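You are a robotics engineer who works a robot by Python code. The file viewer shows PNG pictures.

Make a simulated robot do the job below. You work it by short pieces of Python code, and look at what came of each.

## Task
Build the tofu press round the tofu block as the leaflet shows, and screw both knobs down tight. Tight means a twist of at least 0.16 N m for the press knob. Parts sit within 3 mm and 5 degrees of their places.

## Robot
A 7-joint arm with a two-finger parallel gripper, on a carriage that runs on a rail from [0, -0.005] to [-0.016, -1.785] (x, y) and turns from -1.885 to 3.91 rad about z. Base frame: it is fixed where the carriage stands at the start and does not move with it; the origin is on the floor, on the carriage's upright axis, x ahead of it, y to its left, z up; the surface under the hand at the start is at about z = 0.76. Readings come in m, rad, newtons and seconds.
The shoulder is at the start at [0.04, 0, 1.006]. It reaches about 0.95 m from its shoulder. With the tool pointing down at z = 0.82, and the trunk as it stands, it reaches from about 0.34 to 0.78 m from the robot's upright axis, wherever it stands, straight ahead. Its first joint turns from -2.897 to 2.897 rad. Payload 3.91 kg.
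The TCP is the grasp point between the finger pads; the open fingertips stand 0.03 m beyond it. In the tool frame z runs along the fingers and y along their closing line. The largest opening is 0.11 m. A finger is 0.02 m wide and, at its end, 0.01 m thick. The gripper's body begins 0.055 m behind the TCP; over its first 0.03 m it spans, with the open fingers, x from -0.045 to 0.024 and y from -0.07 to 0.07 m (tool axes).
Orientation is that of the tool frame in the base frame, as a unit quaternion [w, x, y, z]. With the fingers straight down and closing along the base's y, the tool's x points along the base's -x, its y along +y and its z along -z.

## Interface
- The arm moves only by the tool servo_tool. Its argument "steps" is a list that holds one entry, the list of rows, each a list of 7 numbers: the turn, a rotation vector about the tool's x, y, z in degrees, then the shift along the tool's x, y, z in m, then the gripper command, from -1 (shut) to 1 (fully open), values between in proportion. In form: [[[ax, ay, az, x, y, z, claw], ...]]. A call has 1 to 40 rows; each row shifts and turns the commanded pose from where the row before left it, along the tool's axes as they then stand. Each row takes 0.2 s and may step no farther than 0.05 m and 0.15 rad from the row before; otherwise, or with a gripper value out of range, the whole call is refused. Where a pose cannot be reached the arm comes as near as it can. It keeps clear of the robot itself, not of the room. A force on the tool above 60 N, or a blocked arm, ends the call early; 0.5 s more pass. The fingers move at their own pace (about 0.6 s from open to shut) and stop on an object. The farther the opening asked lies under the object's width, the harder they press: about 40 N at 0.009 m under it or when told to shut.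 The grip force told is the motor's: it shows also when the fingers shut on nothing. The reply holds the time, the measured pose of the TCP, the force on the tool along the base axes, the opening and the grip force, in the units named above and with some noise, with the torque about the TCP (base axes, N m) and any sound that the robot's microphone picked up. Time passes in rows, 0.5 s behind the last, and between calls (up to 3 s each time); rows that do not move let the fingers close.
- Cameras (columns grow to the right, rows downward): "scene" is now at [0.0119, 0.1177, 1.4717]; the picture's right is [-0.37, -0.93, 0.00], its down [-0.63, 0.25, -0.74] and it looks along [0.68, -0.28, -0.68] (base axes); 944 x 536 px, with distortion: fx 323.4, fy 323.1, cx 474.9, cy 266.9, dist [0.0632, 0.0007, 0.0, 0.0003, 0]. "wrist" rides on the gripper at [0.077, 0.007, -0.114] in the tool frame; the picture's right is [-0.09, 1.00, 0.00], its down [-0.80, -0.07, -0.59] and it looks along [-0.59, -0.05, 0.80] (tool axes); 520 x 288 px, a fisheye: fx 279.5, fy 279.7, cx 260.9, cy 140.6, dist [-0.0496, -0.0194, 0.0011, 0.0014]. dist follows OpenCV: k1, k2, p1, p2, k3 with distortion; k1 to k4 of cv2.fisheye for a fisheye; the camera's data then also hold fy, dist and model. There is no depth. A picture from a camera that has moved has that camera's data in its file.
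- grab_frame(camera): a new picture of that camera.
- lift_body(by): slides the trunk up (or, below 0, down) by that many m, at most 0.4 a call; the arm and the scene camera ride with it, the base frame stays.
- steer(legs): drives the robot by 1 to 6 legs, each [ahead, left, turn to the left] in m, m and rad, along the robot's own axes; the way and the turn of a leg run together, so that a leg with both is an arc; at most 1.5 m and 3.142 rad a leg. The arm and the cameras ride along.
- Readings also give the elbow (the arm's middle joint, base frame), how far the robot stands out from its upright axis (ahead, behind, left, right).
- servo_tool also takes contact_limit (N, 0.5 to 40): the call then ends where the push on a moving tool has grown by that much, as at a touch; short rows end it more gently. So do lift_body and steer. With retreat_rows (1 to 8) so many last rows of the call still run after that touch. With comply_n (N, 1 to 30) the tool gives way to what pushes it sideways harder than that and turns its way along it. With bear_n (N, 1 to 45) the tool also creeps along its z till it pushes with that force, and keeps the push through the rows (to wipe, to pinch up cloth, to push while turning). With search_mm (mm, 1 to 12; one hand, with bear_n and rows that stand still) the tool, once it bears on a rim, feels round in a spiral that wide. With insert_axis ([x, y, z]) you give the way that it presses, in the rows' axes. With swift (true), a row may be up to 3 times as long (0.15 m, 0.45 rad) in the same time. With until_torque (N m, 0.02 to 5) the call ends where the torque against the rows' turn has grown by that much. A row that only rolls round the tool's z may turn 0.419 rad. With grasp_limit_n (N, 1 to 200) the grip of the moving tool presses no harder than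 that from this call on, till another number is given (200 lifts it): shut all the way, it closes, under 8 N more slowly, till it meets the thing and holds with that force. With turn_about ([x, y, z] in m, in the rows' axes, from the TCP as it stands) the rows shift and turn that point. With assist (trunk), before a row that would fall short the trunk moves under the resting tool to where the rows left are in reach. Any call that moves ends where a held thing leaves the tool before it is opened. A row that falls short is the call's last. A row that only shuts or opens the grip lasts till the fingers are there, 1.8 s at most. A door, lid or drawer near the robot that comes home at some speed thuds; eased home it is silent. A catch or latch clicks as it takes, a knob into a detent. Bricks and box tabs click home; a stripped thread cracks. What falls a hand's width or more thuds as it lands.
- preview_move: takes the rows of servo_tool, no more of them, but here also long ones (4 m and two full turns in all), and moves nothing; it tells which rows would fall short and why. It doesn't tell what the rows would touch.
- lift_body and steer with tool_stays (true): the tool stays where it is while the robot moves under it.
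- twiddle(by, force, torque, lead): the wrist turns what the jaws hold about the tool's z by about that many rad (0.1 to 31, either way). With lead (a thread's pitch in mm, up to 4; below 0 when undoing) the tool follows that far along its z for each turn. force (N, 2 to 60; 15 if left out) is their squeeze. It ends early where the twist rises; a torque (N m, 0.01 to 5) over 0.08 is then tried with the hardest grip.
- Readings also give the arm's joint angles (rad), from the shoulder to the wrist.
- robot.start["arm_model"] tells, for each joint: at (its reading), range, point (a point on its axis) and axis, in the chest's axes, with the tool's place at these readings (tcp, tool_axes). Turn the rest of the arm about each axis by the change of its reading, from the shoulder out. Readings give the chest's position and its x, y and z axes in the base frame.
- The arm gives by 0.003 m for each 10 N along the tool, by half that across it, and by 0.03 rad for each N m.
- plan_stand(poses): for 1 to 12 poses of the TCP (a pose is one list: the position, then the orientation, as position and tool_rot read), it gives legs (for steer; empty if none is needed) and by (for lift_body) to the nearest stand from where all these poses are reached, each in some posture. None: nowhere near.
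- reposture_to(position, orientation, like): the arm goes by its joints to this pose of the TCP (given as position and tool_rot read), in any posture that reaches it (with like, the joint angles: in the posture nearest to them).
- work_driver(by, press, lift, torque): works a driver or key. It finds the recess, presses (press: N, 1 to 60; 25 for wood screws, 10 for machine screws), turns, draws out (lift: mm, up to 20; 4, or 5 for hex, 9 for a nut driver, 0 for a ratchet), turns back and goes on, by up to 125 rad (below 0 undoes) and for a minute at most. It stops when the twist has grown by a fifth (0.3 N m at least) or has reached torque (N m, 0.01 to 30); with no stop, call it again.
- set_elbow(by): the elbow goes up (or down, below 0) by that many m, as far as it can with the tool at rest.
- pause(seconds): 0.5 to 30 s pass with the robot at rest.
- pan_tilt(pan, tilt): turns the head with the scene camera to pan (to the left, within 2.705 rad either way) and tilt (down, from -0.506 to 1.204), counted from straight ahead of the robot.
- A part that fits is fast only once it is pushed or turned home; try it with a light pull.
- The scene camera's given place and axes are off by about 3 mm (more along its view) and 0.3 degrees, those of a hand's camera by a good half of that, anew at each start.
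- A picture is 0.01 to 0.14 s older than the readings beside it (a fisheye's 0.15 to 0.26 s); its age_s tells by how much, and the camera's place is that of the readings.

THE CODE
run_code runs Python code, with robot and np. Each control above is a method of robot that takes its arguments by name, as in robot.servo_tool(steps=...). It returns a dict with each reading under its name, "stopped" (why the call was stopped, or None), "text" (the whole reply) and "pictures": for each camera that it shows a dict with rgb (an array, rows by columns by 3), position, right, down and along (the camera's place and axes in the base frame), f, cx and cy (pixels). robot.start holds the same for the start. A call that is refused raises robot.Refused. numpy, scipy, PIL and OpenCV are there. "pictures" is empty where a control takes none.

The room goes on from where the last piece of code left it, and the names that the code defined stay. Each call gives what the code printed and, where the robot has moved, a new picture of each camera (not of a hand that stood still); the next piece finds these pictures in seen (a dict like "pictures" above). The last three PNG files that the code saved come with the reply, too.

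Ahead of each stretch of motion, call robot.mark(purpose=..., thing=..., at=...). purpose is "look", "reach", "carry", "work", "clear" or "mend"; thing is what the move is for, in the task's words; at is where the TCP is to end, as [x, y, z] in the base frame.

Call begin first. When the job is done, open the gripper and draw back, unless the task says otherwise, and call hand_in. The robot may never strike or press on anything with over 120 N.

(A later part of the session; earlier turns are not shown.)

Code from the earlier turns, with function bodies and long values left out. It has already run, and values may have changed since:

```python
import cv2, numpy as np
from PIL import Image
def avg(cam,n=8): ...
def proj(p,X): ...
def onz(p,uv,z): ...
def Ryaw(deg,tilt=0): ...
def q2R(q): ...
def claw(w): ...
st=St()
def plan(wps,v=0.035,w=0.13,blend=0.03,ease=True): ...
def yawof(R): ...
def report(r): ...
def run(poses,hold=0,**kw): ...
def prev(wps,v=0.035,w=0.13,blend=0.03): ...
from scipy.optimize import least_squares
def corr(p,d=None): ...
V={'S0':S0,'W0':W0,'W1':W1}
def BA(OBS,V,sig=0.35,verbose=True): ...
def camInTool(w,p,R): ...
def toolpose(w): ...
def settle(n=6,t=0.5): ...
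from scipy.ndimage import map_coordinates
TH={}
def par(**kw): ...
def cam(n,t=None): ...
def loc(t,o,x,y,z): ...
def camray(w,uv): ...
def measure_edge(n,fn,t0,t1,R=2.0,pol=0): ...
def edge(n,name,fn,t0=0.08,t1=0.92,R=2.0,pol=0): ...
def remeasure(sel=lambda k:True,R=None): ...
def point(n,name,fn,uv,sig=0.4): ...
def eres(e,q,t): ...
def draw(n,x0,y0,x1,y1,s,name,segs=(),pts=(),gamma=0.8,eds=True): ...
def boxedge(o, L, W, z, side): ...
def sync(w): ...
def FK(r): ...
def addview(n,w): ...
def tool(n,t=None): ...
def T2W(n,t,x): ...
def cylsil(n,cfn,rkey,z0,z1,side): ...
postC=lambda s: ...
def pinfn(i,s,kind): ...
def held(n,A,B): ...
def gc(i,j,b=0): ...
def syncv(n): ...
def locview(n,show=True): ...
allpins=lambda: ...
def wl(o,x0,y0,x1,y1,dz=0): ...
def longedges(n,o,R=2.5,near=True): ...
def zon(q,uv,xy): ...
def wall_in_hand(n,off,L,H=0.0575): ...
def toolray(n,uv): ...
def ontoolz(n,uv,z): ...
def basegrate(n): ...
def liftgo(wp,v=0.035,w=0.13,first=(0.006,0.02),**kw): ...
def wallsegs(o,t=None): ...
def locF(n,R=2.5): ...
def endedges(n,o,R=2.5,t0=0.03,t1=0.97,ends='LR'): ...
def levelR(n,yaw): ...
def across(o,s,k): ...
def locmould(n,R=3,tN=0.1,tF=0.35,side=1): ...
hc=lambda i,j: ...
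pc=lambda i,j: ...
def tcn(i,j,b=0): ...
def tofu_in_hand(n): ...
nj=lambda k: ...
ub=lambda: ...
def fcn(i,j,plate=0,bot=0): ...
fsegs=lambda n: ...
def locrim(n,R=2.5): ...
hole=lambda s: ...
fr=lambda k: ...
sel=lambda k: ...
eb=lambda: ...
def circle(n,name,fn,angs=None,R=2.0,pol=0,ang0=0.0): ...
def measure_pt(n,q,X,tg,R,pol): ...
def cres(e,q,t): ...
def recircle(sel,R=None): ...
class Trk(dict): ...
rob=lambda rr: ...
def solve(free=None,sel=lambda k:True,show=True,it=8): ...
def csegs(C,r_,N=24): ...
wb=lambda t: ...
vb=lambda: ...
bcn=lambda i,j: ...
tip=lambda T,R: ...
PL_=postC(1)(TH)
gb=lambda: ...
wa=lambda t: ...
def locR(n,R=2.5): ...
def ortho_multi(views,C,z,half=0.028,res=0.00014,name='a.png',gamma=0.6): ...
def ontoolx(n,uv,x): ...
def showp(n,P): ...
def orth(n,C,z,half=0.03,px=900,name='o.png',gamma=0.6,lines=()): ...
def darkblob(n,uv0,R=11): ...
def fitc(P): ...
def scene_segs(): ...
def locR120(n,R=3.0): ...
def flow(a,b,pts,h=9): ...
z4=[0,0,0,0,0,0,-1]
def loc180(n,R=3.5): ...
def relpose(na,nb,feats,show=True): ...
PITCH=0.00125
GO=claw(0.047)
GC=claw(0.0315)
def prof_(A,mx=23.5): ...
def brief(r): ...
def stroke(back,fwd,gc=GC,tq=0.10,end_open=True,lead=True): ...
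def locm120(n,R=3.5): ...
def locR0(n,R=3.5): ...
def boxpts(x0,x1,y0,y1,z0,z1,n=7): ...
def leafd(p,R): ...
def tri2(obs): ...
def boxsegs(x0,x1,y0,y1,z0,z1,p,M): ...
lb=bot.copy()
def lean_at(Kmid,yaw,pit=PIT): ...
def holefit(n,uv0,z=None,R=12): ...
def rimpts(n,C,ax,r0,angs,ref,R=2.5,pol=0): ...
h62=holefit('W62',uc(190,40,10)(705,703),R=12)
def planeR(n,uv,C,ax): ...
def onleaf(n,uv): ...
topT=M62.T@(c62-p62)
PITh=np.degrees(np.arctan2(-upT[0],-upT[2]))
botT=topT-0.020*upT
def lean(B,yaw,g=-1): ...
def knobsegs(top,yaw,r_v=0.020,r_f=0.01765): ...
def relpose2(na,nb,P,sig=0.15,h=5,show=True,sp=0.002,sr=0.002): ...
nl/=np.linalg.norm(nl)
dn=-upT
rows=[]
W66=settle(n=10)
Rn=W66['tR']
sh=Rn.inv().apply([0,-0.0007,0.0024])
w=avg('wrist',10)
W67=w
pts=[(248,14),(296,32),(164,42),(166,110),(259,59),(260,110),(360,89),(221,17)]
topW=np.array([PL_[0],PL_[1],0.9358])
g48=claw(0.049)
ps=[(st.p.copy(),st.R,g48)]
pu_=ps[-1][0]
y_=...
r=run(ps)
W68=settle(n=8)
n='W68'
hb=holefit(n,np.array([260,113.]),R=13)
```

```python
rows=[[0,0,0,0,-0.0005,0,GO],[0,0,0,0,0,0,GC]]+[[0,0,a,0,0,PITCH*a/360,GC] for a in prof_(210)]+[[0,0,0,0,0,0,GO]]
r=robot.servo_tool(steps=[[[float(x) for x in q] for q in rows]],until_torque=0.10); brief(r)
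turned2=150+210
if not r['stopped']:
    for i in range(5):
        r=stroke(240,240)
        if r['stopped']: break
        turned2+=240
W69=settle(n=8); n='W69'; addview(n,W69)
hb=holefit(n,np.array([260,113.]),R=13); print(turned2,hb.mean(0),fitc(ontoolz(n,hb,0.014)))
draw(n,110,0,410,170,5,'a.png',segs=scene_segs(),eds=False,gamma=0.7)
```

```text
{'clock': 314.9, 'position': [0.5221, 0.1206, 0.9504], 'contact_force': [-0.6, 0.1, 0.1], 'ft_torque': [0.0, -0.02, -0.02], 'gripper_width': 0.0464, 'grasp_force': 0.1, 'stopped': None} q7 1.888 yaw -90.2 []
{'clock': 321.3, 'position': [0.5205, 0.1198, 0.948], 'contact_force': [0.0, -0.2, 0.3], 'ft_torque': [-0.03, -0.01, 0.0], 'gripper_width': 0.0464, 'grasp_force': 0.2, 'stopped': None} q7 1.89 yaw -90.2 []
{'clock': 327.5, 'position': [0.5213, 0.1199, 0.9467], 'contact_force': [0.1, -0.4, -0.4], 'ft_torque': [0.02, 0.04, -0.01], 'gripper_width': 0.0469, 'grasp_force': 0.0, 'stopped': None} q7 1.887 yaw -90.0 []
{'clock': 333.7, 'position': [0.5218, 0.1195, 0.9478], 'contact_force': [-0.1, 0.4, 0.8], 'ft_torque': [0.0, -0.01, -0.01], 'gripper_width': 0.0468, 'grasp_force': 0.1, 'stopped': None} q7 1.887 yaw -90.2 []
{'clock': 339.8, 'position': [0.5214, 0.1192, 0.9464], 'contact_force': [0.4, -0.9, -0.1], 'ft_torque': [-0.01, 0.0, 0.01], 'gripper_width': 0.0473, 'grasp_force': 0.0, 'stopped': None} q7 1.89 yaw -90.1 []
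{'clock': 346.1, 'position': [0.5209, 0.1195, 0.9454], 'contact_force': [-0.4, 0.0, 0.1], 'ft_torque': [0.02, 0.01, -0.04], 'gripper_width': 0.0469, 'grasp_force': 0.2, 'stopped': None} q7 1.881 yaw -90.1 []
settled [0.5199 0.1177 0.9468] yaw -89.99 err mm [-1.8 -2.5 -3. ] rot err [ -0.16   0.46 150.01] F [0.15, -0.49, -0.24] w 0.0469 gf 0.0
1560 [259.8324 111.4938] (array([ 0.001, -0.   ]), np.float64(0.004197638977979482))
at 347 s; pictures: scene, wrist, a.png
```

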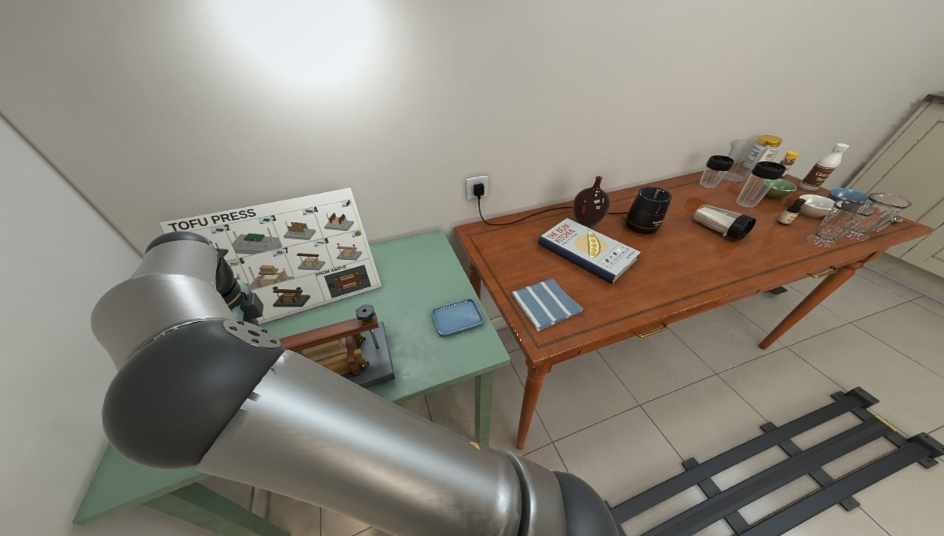

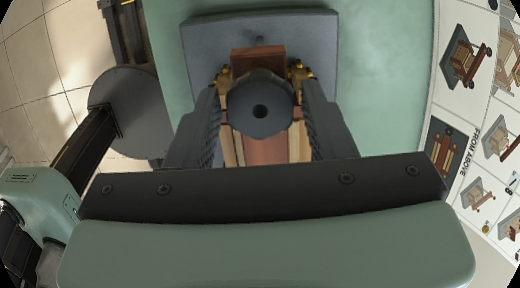

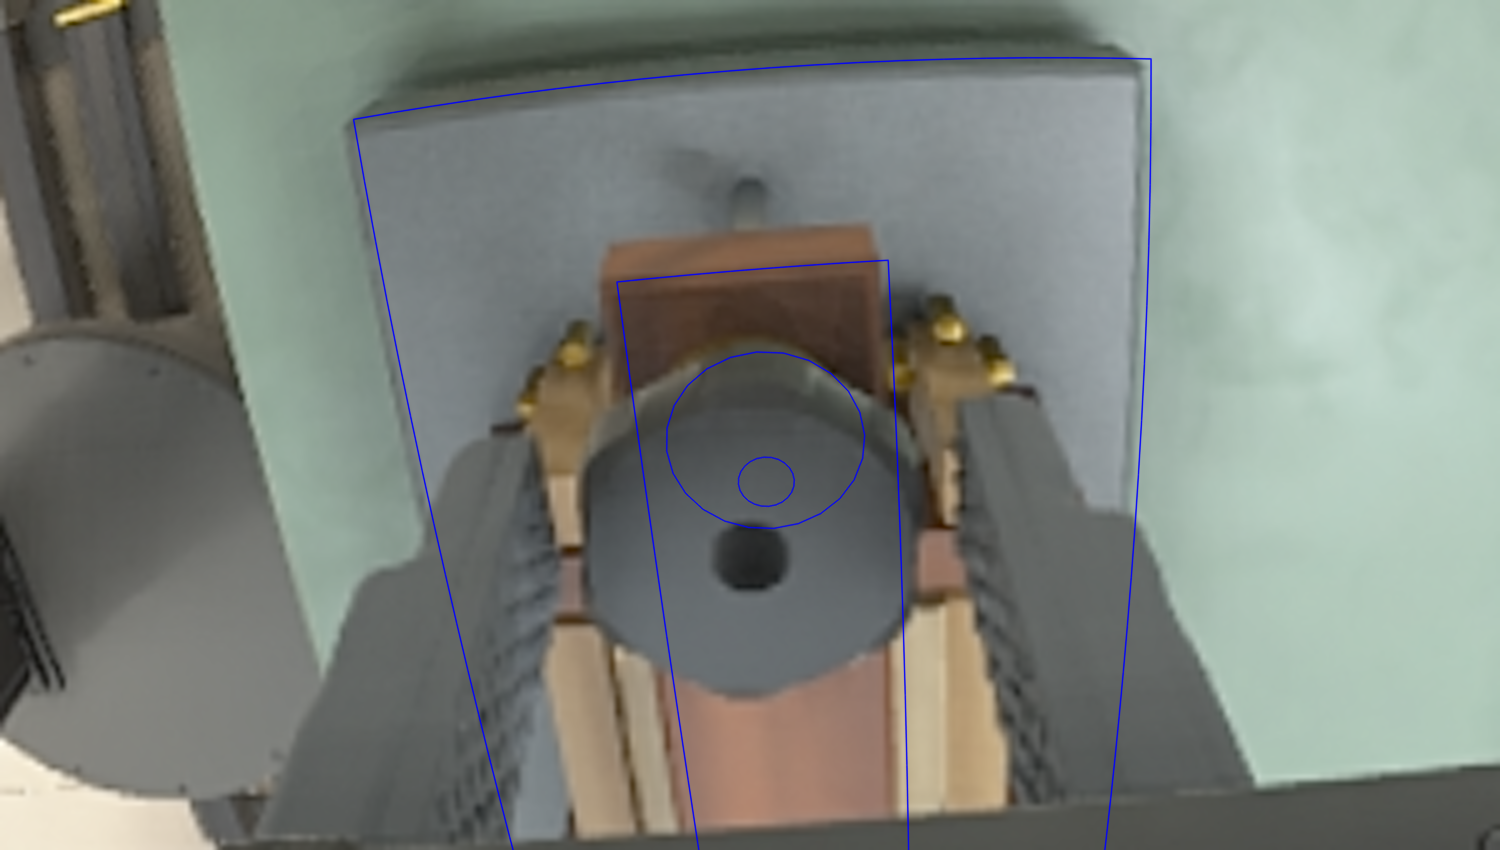

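```python
def stroke2(back,fwd,step,tq,gc=GC,dz0=0.,end_open=True):
    rows=[[0,0,a,0,0,0,GO] for a in (prof_(-back) if back else [])]
    rows+=[[0,0,0,0,0,0,gc]]
    n_=int(np.ceil(fwd/step)); A=[fwd/n_]*n_
    rows+=[[0,0,a,0,0,PITCH*a/360,gc] for a in A]
    if end_open: rows+=[[0,0,0,0,0,0,gc],[0,0,0,0,0,0,GO]]
    r=robot.servo_tool(steps=[[[float(x) for x in q] for q in rows]],until_torque=tq); brief(r); return r
r=stroke(240,240)
if not r['stopped']:
    turned2+=240
    r=stroke2(240,240,12,0.10)
    if not r['stopped']: turned2+=240
print(r['text'])
W70=settle(n=8); n='W70'; addview(n,W70)
hb=holefit(n,np.array([260,113.]),R=13); print(turned2,hb.mean(0),fitc(ontoolz(n,hb,0.014)))
S70=avg('scene',10); addview('S70',S70)
draw(n,110,0,410,170,5,'a.png',eds=False,gamma=0.7)
draw('S70',300,290,400,390,10,'b.png',eds=False)
```

```text
{'clock': 352.7, 'position': [0.5221, 0.1207, 0.9444], 'contact_force': [0.0, 0.4, 1.0], 'ft_torque': [0.04, 0.04, -0.01], 'gripper_width': 0.0469, 'grasp_force': 0.1, 'stopped': None} q7 1.892 yaw -90.1 []
{'clock': 360.6, 'position': [0.5207, 0.1203, 0.9439], 'contact_force': [0.8, -1.0, 0.1], 'ft_torque': [-0.02, 0.01, -0.01], 'gripper_width': 0.0469, 'grasp_force': 0.0, 'stopped': None} q7 1.89 yaw -90.2 []
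clock: 360.6
position: [0.5207, 0.1203, 0.9439]
tool_rot: [0.002, 0.709, 0.706, -0.001]
contact_force: [0.8, -1.0, 0.1]
mean force: [-0.55, -0.36, -0.27]
ft_torque: [-0.02, 0.01, -0.01]
gripper_width: 0.0469
grasp_force: 0.0
joint angles: [-1.103, 0.833, -0.768, 1.307, 0.572, 1.227, 1.89]
elbow: [0.1948, -0.0073, 1.2417]
joints allow a turn about the tool's z of: [1.222, -5.76]
trunk travel left (down, up): [-0.452, 0.138]
robot x, y, heading: [-0.0034, -0.2641, 0.002]
stands out: [0.581, 0.209, 0.484, 1.733]
chest position: [-0.0027, -0.2637, 1.0041]
chest axes: [[1.0, 0.0038, 0.0], [-0.0038, 1.0, 0.0], [0.0, 0.0, 1.0]]
head pan, tilt: [-0.384, 0.742]
stops so far: 1, the hardest at 106 N
settled [0.5209 0.1191 0.9447] yaw -90.08 err mm [-0.9 -1.1 -5.1] rot err [ -0.1    0.48 149.92] F [-0.09, 0.17, -0.12] w 0.0469 gf 0.1
2040 [259.5491 112.4856] (array([ 0.0002, -0.0003]), np.float64(0.004239732416085044))
at 361 s; pictures: scene, wrist, a.png, b.png
```

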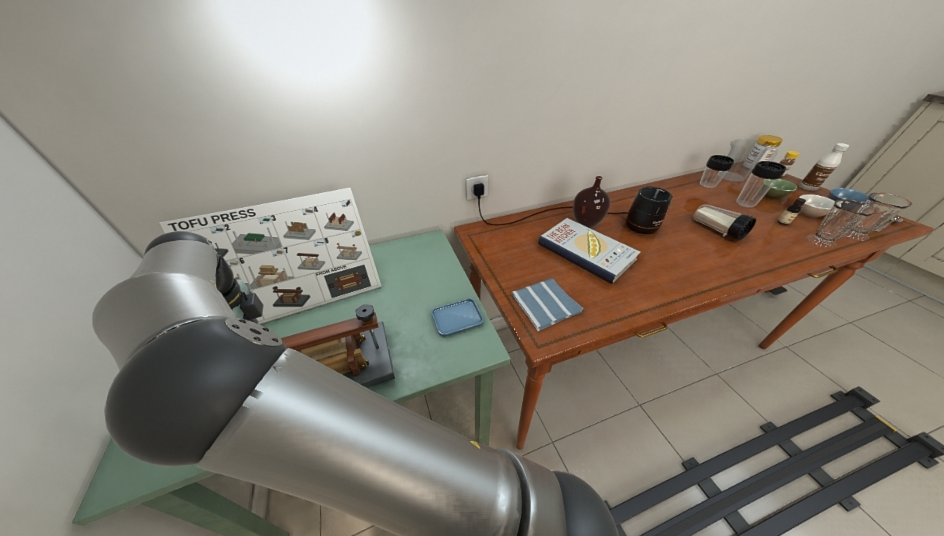

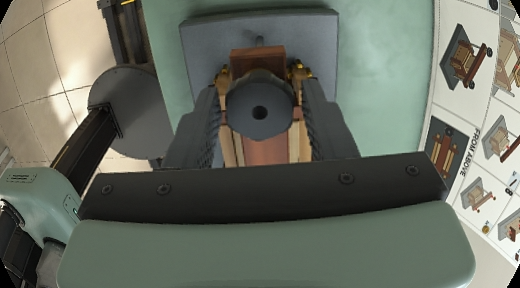

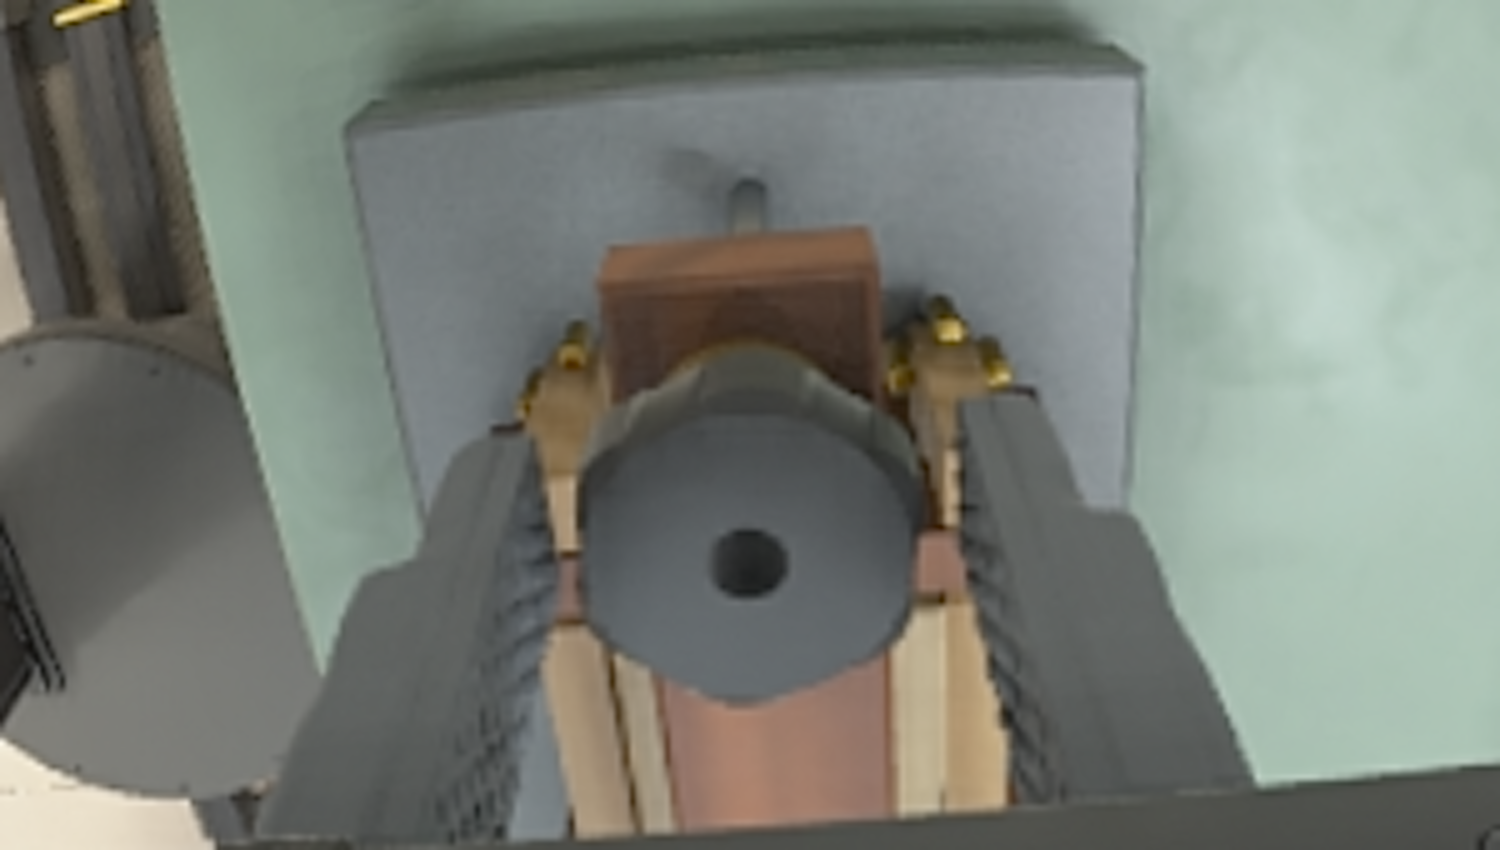

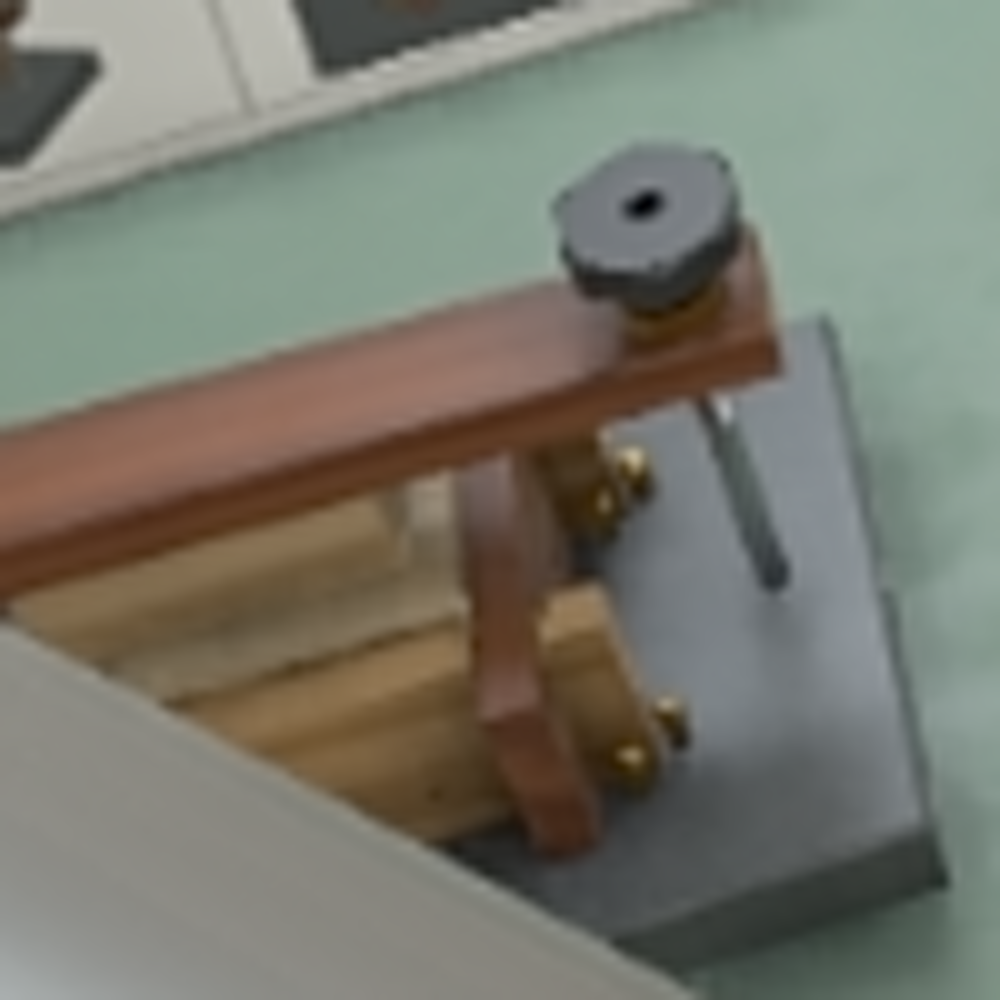

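```python
c=cam('W69')
FP=[(180,25,0.79),(338,14,0.79),(260,38,0.79),(225,70,0.82),(299,65,0.82),(310,74,0.805),(216,81,0.805),(223,112,0.851),(223,124,0.851),(296,120,0.851),(297,106,0.851),(128,2,0.05),(141,74,0.3),(448,24,0.80),(470,88,0.85),(433,116,0.775),(500,120,0.9)]
P3=np.array([onz(c,np.array(q[:2],float),q[2])[0] for q in FP])
def checkL(nb):
    d=relpose2('W69',nb,P3,show=False); 
    h0=holefit('W69',np.array([260,112.]),R=13); h1=holefit(nb,np.array([260,112.]),R=13)
    z0=0.9324; c0=fitc(onz(cam('W69'),h0,z0))[0]
    zs=np.arange(0.922,0.934,0.0001); e=[np.linalg.norm(fitc(onz(cam(nb),h1,z))[0]-c0) for z in zs]
    B=np.array([onz(c,np.array(q,float),0.9)[0] for q in [(231,56),(285,53),(233,50),(284,46)]])
    print('tool moved',np.round(d*1e3,2),'knob dz mm %.2f'%((zs[np.argmin(e)]-z0)*1e3),'miss %.2f'%(min(e)*1e3),'bar end px',np.round(flow(V['W69'],V[nb],proj(c,B),h=4)-(proj(cam(nb),B)-proj(c,B)),2).tolist(),'px per mm down',np.round(proj(c,B[:1]-[0,0,0.001])-proj(c,B[:1]),2))
checkL('W70')
```

```text
tool moved [-0.01 -0.17 -1.32] knob dz mm 0.30 miss 0.19 bar end px [[-0.3, -0.06], [-0.01, -0.37], [-0.19, -0.33], [0.06, -0.23]] px per mm down [[ 0.15 -0.54]]
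at 361 s; pictures: none, as the robot has not moved
```

```python
d=relpose2('W69','W70',P3); print(d*1e3)
def g8(n): return np.uint8(np.clip(np.float32(V[n]['rgb']).mean(2),0,255))
def lk(na,nb,pts,h=5):
    p1,s,e=cv2.calcOpticalFlowPyrLK(g8(na),g8(nb),np.float32(pts).reshape(-1,1,2),None,winSize=(2*h+1,2*h+1),maxLevel=0,criteria=(3,50,0.001)); return p1.reshape(-1,2)-np.array(pts)
cs=cv2.goodFeaturesToTrack(g8('W69')[:175],90,0.02,7).reshape(-1,2)
fl=lk('W69','W70',cs,4)
im=cv2.resize(np.uint8(np.clip(W69['rgb'],0,255))[:180],None,fx=3.5,fy=3.5,interpolation=cv2.INTER_CUBIC).copy()
for q,v_ in zip(cs,fl):
    if np.abs(v_).max()<3:
        a_=tuple(int(x) for x in (q+0.5)*3.5); b_=tuple(int(x) for x in (q+0.5)*3.5+v_*40); cv2.circle(im,a_,2,(255,255,0),-1); cv2.line(im,a_,b_,(255,0,0),2)
Image.fromarray(im).save('a.png')
sp=[(364.5,310.5),(377,326),(377,348),(351,361),(363,336),(363,366),(393,377),(382,322),(340,342)]
for s_ in ['S59','S63','S64']: print(s_,np.round(lk(s_,'S70',sp,4),2).tolist())
```

```text
resid px [[0.1, -0.3], [-0.3, -0.2], [-0.4, -0.0], [-0.0, 0.5], [0.1, 0.2], [-0.0, 0.1], [-0.1, -0.1], [0.1, -0.4], [0.2, 0.2], [-0.1, 0.2], [-0.3, -0.1], [3.0, -0.8], [0.0, 0.0], [-10.4, 31.3], [-0.0, -0.1], [-0.0, 0.0], [0.1, 0.0]]
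sd [0.21 0.28 0.22 0.86 0.68 0.63]
[-0.0129 -0.165  -1.3182]
S59 [[-0.12, 0.14], [-0.23, -0.13], [-0.21, -0.25], [-0.22, -0.01], [-0.31, -0.02], [-0.03, 0.01], [-0.09, 0.07], [0.19, -0.96], [-0.28, -0.02]]
S63 [[-0.15, 0.02], [-0.21, -0.02], [-0.17, -0.09], [-0.29, 0.06], [-0.26, 0.05], [-0.11, 0.06], [-0.16, 0.11], [-0.14, 0.04], [-0.24, 0.24]]
S64 [[-0.27, -0.15], [-0.29, -0.25], [-0.23, -0.18], [-0.44, -0.12], [-0.36, 0.01], [-0.37, -0.3], [-0.26, -0.18], [-0.21, -0.13], [-0.42, -0.06]]
at 361 s; pictures: a.png
```

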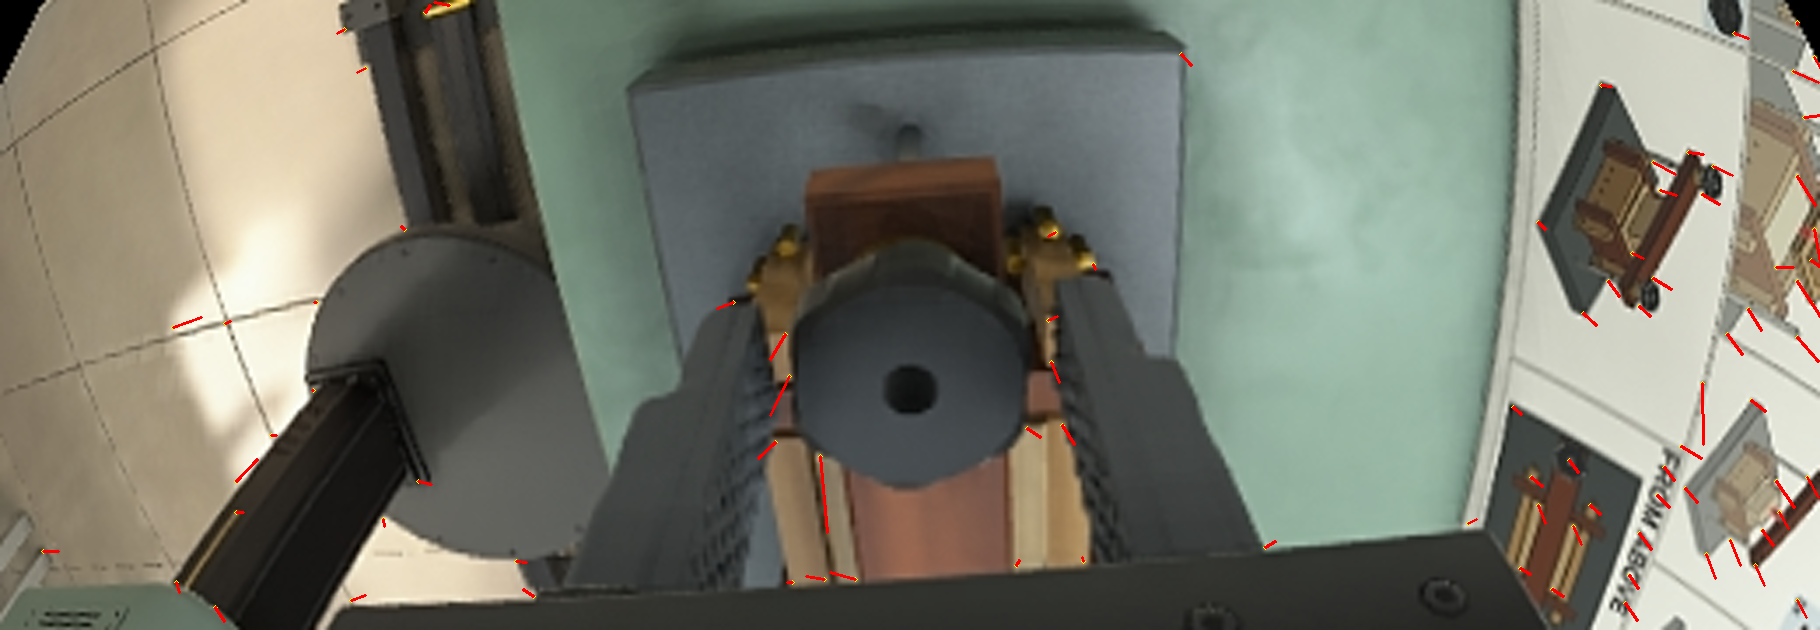

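```python
from scipy.ndimage import gaussian_filter
def polymask(polys,shape=(288,520)):
    m=np.zeros(shape,np.uint8)
    for p_ in polys: cv2.fillPoly(m,[np.int32(np.round(p_))],1)
    return m>0
def edgepts(n,polys,thr=3.0):
    g=gaussian_filter(np.float32(V[n]['rgb']),(0.8,0.8,0)); gy,gx=np.gradient(g,axis=(0,1)); m=np.sqrt((gx**2+gy**2).mean(2))
    v_,u_=np.nonzero(polymask(polys)&(m>thr)); return np.c_[u_,v_].astype(float)
def samp(im,uv): return np.stack([map_coordinates(im[...,k],[uv[:,1],uv[:,0]],order=1) for k in range(3)],1)
def sm(n): return gaussian_filter(np.float32(V[n]['rgb']),(0.8,0.8,0))
def align(na,nb,regs,objs):
    A,B=sm(na),sm(nb); ca=cam(na); keys=['%s_%d'%(nb,i) for i in range(6)]; D=[]
    def lift(uv,z):
        if z=='leaf':
            o=np.array(ca['position']); d=onz(ca,uv,-1.0)-o; return o+d*(((lb-o)@nl)/(d@nl))[:,None]
        return onz(ca,uv,z)
    for polys,z in regs:
        uv=edgepts(na,polys); D.append((lift(uv,z),samp(A,uv),min(1,np.sqrt(400/len(uv)))))
    def rr(X,a,q):
        b=samp(B,proj(q,X)); gain=(a*b).sum(0)/(b*b).sum(0); return (b*gain-a).ravel()
    def res(x):
        TH.update(zip(keys,x)); q=cam(nb); return np.concatenate([rr(X,a,q)*w/2.5 for X,a,w in D]+[x/0.003])
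    x0=np.array([TH[k] for k in keys]); s=least_squares(res,x0,loss='soft_l1',x_scale=1e-3,diff_step=None,jac=lambda x:np.stack([(res(x+e*5e-5)-res(x-e*5e-5))/1e-4 for e in np.eye(6)],1)); res(s.x)
    print('tool moved',np.round((tool(nb)[0]-tool(na)[0])*1e3,2),'n',[len(d[0]) for d in D]); q=cam(nb)
    for nm,polys,z in objs:
        uv=edgepts(na,polys,2.0); X=lift(uv,z); a=samp(A,uv); dz=np.arange(-0.005,0.0031,0.0001)
        e=[np.minimum(np.abs(rr(X+[0,0,t],a,q)),10).mean() for t in dz]; print(' ',nm,'dz mm %.1f'%(dz[np.argmin(e)]*1e3),'err %.2f vs %.2f at 0'%(min(e),e[50]))
regsL=[([[(176,20),(260,12),(342,9),(342,20),(260,21),(184,31),(198,100),(190,100)],[(333,10),(342,10),(339,98),(331,98)],[(254,33),(266,33),(266,43),(254,43)]],0.7903),
 ([[(222,104),(226,104),(226,130),(221,130)],[(295,102),(300,102),(300,124),(293,124)],[(222,128),(232,128),(238,165),(226,165)],[(293,126),(304,126),(309,160),(293,160)]],0.851),
 ([[(212,62),(229,62),(229,78),(212,84)],[(290,57),(314,57),(314,77),(290,77)]],0.81),
 ([[(20,40),(88,5),(88,110),(20,130)],[(96,0),(138,0),(150,62),(112,62)]],0.0),
 ([[(436,10),(515,30),(515,150),(428,150)]],'leaf')]
objsL=[('knob hole',[[(249,102),(271,102),(271,122),(249,122)]],0.9324),('knob far rim',[[(238,130),(282,126),(280,144),(240,144)]],0.9315),('bar end',[[(233,44),(283,41),(283,59),(233,62)]],0.897),('washer sliver',[[(246,64),(274,64),(274,72),(246,72)]],0.905)]
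align('W69','W70',regsL,objsL)
draw('W69',225,40,295,100,14,'a.png',eds=False,gamma=0.6); draw('W70',225,40,295,100,14,'b.png',eds=False,gamma=0.6)
```

```text
tool moved [ 0.33  0.12 -0.87] n [1950, 798, 702, 3413, 5874]
  knob hole dz mm 0.2 err 1.61 vs 2.30 at 0
  knob far rim dz mm 0.1 err 2.18 vs 2.23 at 0
  bar end dz mm 0.2 err 1.22 vs 1.25 at 0
  washer sliver dz mm 0.2 err 1.59 vs 1.62 at 0
at 361 s; pictures: a.png, b.png
```

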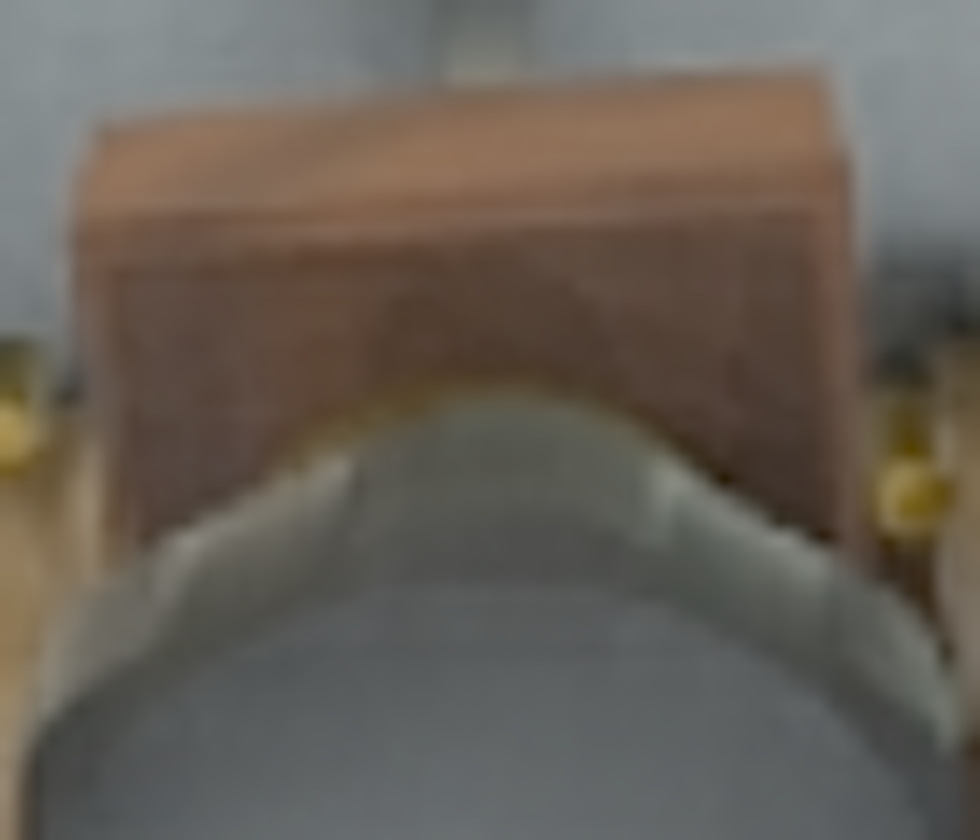

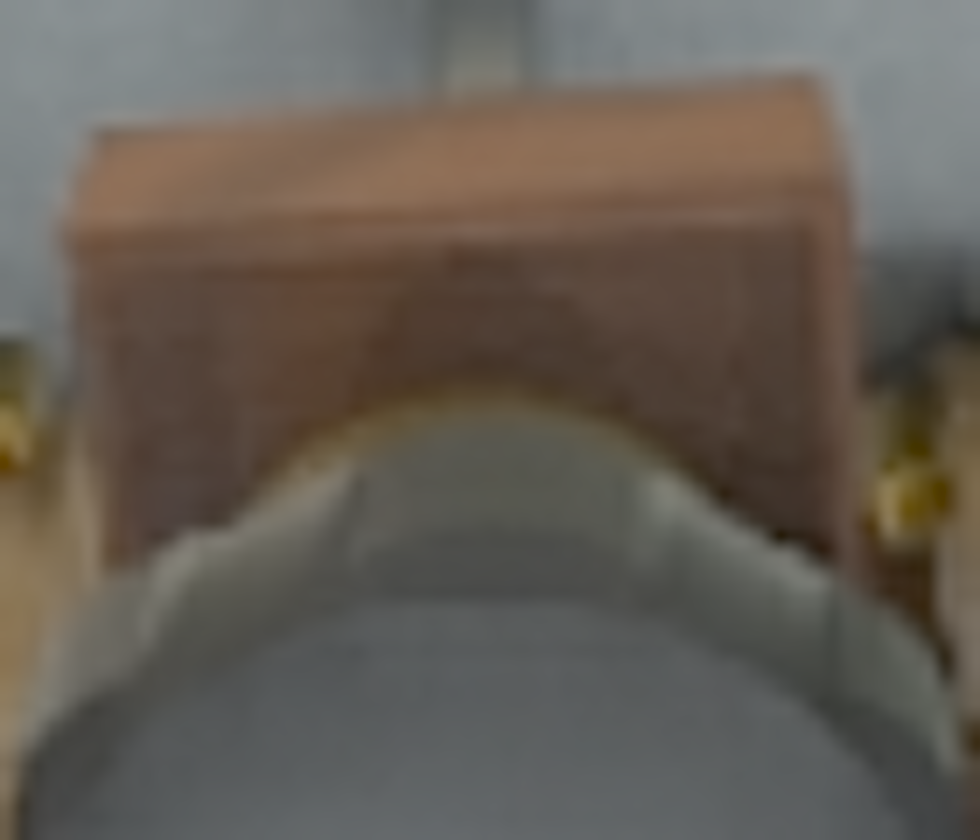

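```python
regsR=[([[(278,56),(338,16),(343,23),(281,63)],[(322,0),(330,0),(343,20),(336,23)],[(126,0),(134,0),(164,40),(158,44)],[(174,58),(181,54),(203,84),(197,88)]],0.7903),
 ([[(136,0),(146,0),(176,36),(168,42)],[(158,48),(176,34),(186,46),(170,63)],[(181,48),(192,44),(200,58),(193,66)],[(260,2),(286,0),(285,6),(270,14)]],0.851),
 ([[(20,40),(90,20),(100,60),(100,110),(40,120)],[(95,25),(140,60),(130,80),(100,60)]],0.0),
 ([[(348,116),(388,100),(406,150),(356,150)]],0.77)]
objsR=[('knob hole',[[(249,104),(271,104),(271,125),(249,125)]],0.931),('knob far rim',[[(236,132),(282,129),(280,146),(240,146)]],0.930),('bar edge',[[(238,0),(248,0),(296,76),(286,76)]],0.897)]
align('W58','W60',regsR,objsR)
print(list(r.keys()))
print([a for a in dir(robot) if not a.startswith('_')])
# absolute heights from the scene camera: knob tops against the bar
draw('S70',350,298,385,335,26,'a.png',eds=False,gamma=0.7); draw('S59',350,298,385,335,26,'b.png',eds=False,gamma=0.7)
```

```text
tool moved [ 0.54 -0.34 -0.83] n [748, 733, 2527, 743]
  knob hole dz mm -0.6 err 3.41 vs 4.91 at 0
  knob far rim dz mm -0.4 err 3.18 vs 5.34 at 0
  bar edge dz mm -0.9 err 1.86 vs 2.31 at 0
['stopped', 'text', 'clock', 'position', 'tool_rot', 'contact_force', 'mean force', 'ft_torque', 'gripper_width', 'grasp_force', 'joint angles', 'elbow', "joints allow a turn about the tool's z of", 'trunk travel left (down, up)', 'robot x, y, heading', 'stands out', 'chest position', 'chest axes', 'head pan, tilt', 'stops so far', 'pictures']
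['Refused', 'start']
at 361 s; pictures: a.png, b.png
```

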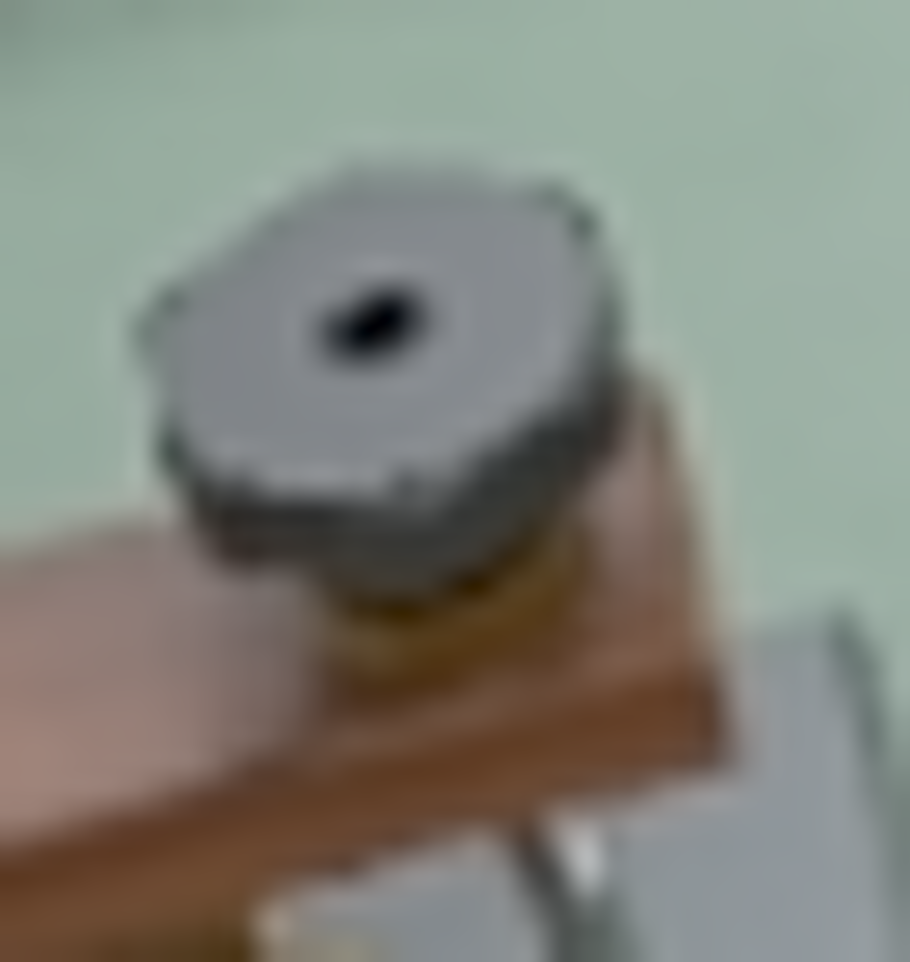

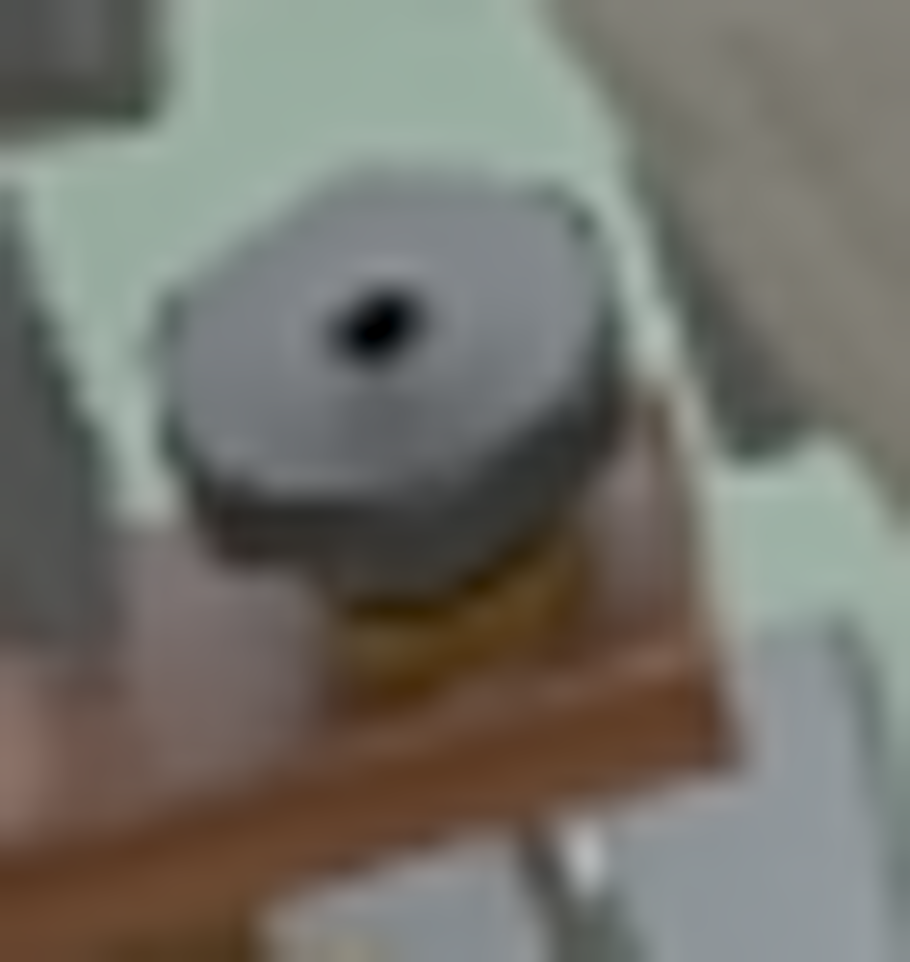

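```python
def tz_(k=4):
    T=[];F=[]
    for i in range(k):
        q=robot.pause(seconds=0.5); T.append(q['ft_torque']); F.append(q['mean force'])
    return np.round(np.mean(T,0),3),np.round(np.mean(F,0),2)
rows=[[0,0,0,0,0,0,GC]]+[[0,0,1.5,0,0,0,GC]]*8
r=robot.servo_tool(steps=[rows],until_torque=0.10); print(r['text'])
print(tz_(3))
w=avg('wrist',8); w['tp'],w['tR']=toolpose(w); W71=w; addview('W71',w)
draw('W71',205,50,315,160,9,'a.png',eds=False,gamma=0.7)
```

```text
clock: 362.4
position: [0.5204, 0.1204, 0.9438]
tool_rot: [0.002, 0.711, 0.704, -0.002]
contact_force: [-1.1, 0.6, -1.7]
ft_torque: [-0.02, -0.04, -0.06]
gripper_width: 0.0349
grasp_force: 12.8
joint angles: [-1.103, 0.833, -0.768, 1.307, 0.572, 1.227, 1.895]
elbow: [0.1948, -0.0073, 1.2417]
joints allow a turn about the tool's z of: [1.222, -5.76]
trunk travel left (down, up): [-0.451, 0.139]
robot x, y, heading: [-0.0034, -0.2641, 0.002]
stands out: [0.581, 0.209, 0.484, 1.733]
chest position: [-0.0027, -0.2636, 1.0041]
chest axes: [[1.0, 0.0038, 0.0], [-0.0038, 1.0, 0.0], [0.0, 0.0, 1.0]]
head pan, tilt: [-0.384, 0.742]
stops so far: 1, the hardest at 106 N
stopped in row 3: the torque grew by the amount asked; the commanded pose is now the measured one
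(array([ 0.02 , -0.023, -0.017]), array([-0.52,  0.39, -0.11]))
at 364 s; pictures: scene, wrist, a.png
```

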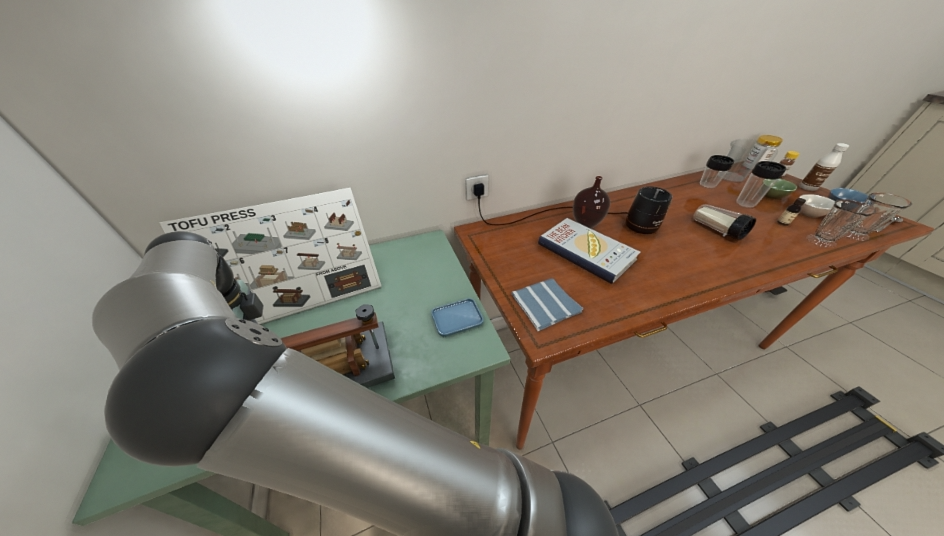

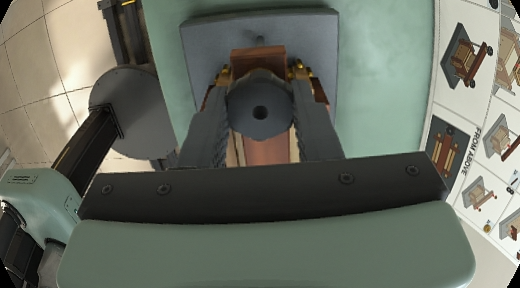

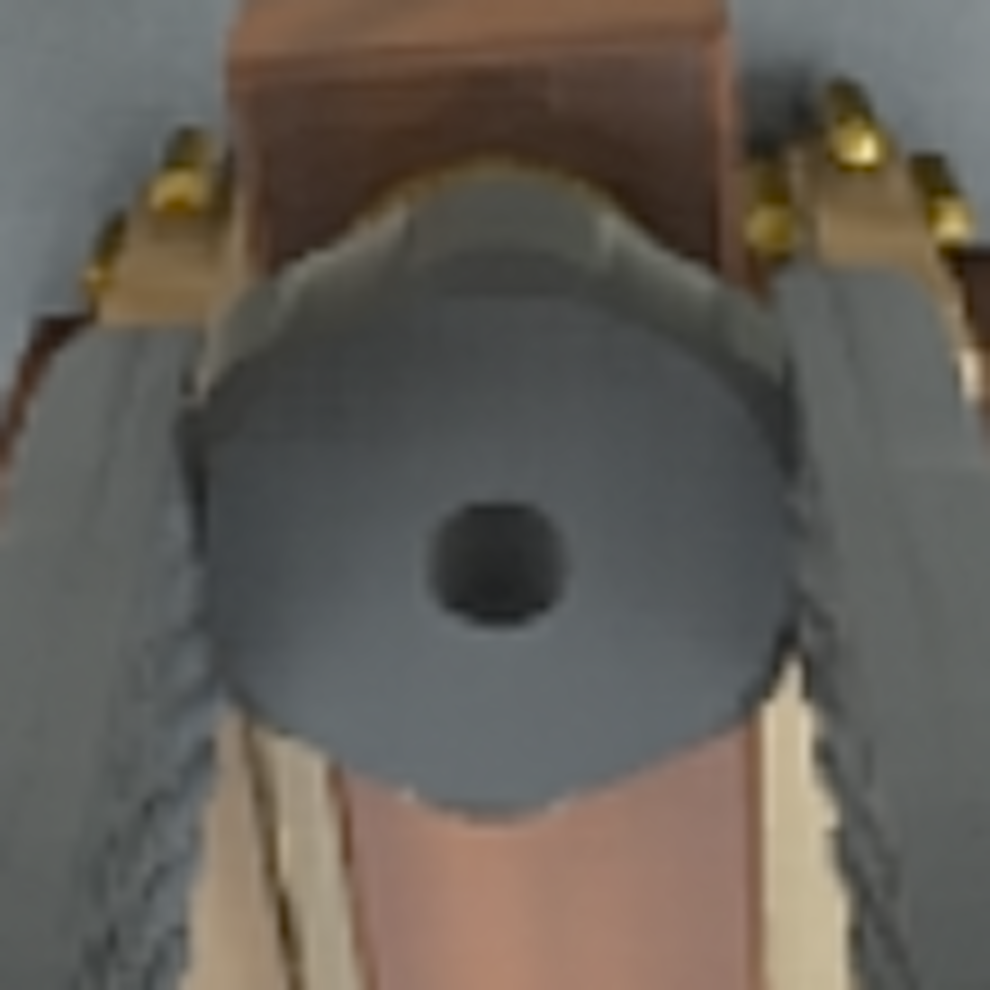

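```python
def twist(gc,step,nmax,goal):
    tot=0
    for i in range(nmax):
        q=robot.servo_tool(steps=[[[0,0,step,0,0,0,gc]]]); tot+=step
        ex=[l for l in q['text'].split('\n') if l.split(':')[0] not in KN]
        print('cmd %.2f'%tot,'Tz',q['ft_torque'][2],'q7',q['joint angles'][6],'w',q['gripper_width'],'gf',q['grasp_force'],'Fz',q['contact_force'][2],ex)
        if q['ft_torque'][2]>=goal or q['stopped']: break
    return q
KN=['clock','position','tool_rot','contact_force','mean force','ft_torque','gripper_width','grasp_force','joint angles','elbow',"joints allow a turn about the tool's z of",'trunk travel left (down, up)','robot x, y, heading','stands out','chest position','chest axes','head pan, tilt','stops so far']
q=twist(GC,0.3,8,0.20)
print(tz_(4))
```

```text
cmd 0.30 Tz 0.0 q7 1.895 w 0.0349 gf 11.8 Fz -0.5 []
cmd 0.60 Tz 0.16 q7 1.897 w 0.0349 gf 12.0 Fz 0.6 []
cmd 0.90 Tz 0.21 q7 1.897 w 0.0349 gf 12.0 Fz 0.0 []
(array([-0.005, -0.03 ,  0.202]), array([-0.11, -0.02,  0.06]))
at 367 s; pictures: scene, wrist
```

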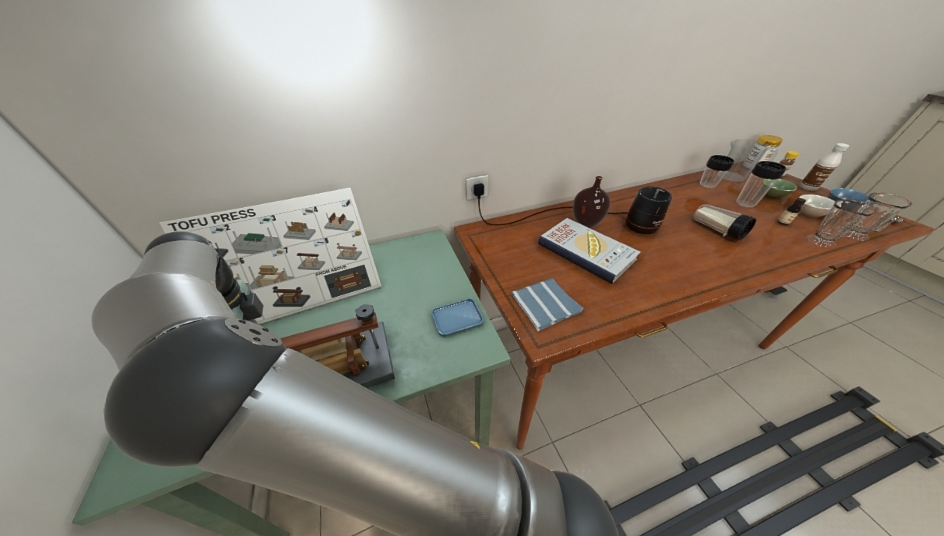

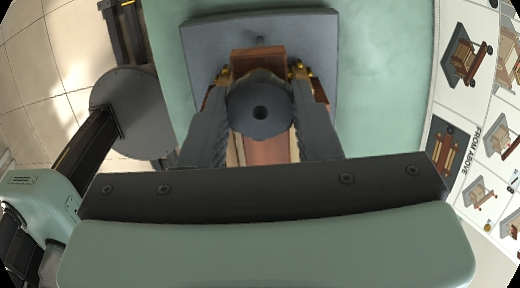

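```python
robot.mark(purpose='reach',thing='press knob',at=[0.5196,-0.0892,0.9455])
st.p=np.array([0.5215,0.1202,0.9445]); st.R=Ryaw(yawof(q2R(q['tool_rot']))-0.7); st.g=GC
print(yawof(st.R))
p0=st.p.copy(); R_0=st.R; g50=claw(0.050)
ps=[(p0,R_0,g50),(p0+[0,0,0.012],R_0,g50)]; st.p=ps[-1][0]; st.g=g50
wps=[(p0+[0,-0.002,0.036],Ryaw(-82),g50),(np.array([0.5205,0.015,0.99]),Ryaw(-42),g50),(np.array([0.5196,-0.087,0.98]),Ryaw(-4),g50),(np.array([0.5196,-0.0892,0.969]),Ryaw(-1),g50)]
ps+=plan(wps,v=0.035,w=0.14,blend=0.015); st.p=p0
print([np.round(p_,3).tolist() for p_,_,_ in ps])
r=run(ps)
if not r['stopped']:
    r=run([(np.array([0.5196,-0.0892,z]),Ryaw(-1),g50) for z in (0.958,0.949,0.9455)],contact_limit=6)
W72=settle(n=10); n='W72'; addview(n,W72)
hb=holefit(n,np.array([260,113.]),R=13); print(hb.mean(0),fitc(ontoolz(n,hb,0.014)))
draw(n,160,0,490,170,5,'a.png',eds=False,gamma=0.7)
draw(n,470,45,520,115,16,'b.png',eds=False,gamma=0.55)
```

```text
-91.42901566526132
[[0.522, 0.12, 0.944], [0.522, 0.12, 0.956], [0.522, 0.119, 0.966], [0.521, 0.113, 0.981], [0.521, 0.093, 0.983], [0.521, 0.074, 0.985], [0.521, 0.054, 0.986], [0.521, 0.034, 0.988], [0.52, 0.014, 0.99], [0.52, -0.006, 0.988], [0.52, -0.026, 0.986], [0.52, -0.047, 0.984], [0.52, -0.067, 0.982], [0.52, -0.087, 0.978], [0.52, -0.089, 0.969]]
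t 370.6 pos [0.5195, -0.0894, 0.9705] err mm [-0.1 -0.2  1.5] rot err deg [-0.11  0.12  0.31] F [0.5, -0.4, 0.1] T [-0.01, -0.01, 0.04] w 0.0495 gf 0.1 stopped None
    ['joint angles: [-0.74, 0.463, -0.52, 1.723, 0.258, 1.028, 0.148]', "joints allow a turn about the tool's z of: [3.491, -3.491]", 'chest position: [-0.0026, -0.2637, 1.0039]', 'stops so far: 1, the hardest at 106 N']
t 372.0 pos [0.5208, -0.0899, 0.947] err mm [ 1.2 -0.7  1.5] rot err deg [-0.11  0.12  0.08] F [0.0, 0.1, -0.1] T [0.01, 0.0, 0.01] w 0.0495 gf 0.2 stopped None
    ['joint angles: [-0.724, 0.496, -0.504, 1.745, 0.278, 0.976, 0.134]', "joints allow a turn about the tool's z of: [3.491, -4.189]", 'chest position: [-0.0026, -0.2636, 1.0039]', 'stops so far: 1, the hardest at 106 N']
settled [ 0.5205 -0.0901  0.9468] yaw -0.93 err mm [ 0.9 -0.9  1.3] rot err [-0.23  0.18  0.07] F [-0.42, 0.2, -0.11] w 0.0495 gf 0.1
[260.9909 108.7278] (array([0.0031, 0.001 ]), np.float64(0.0042616113672870526))
at 373 s; pictures: scene, wrist, a.png, b.png
```

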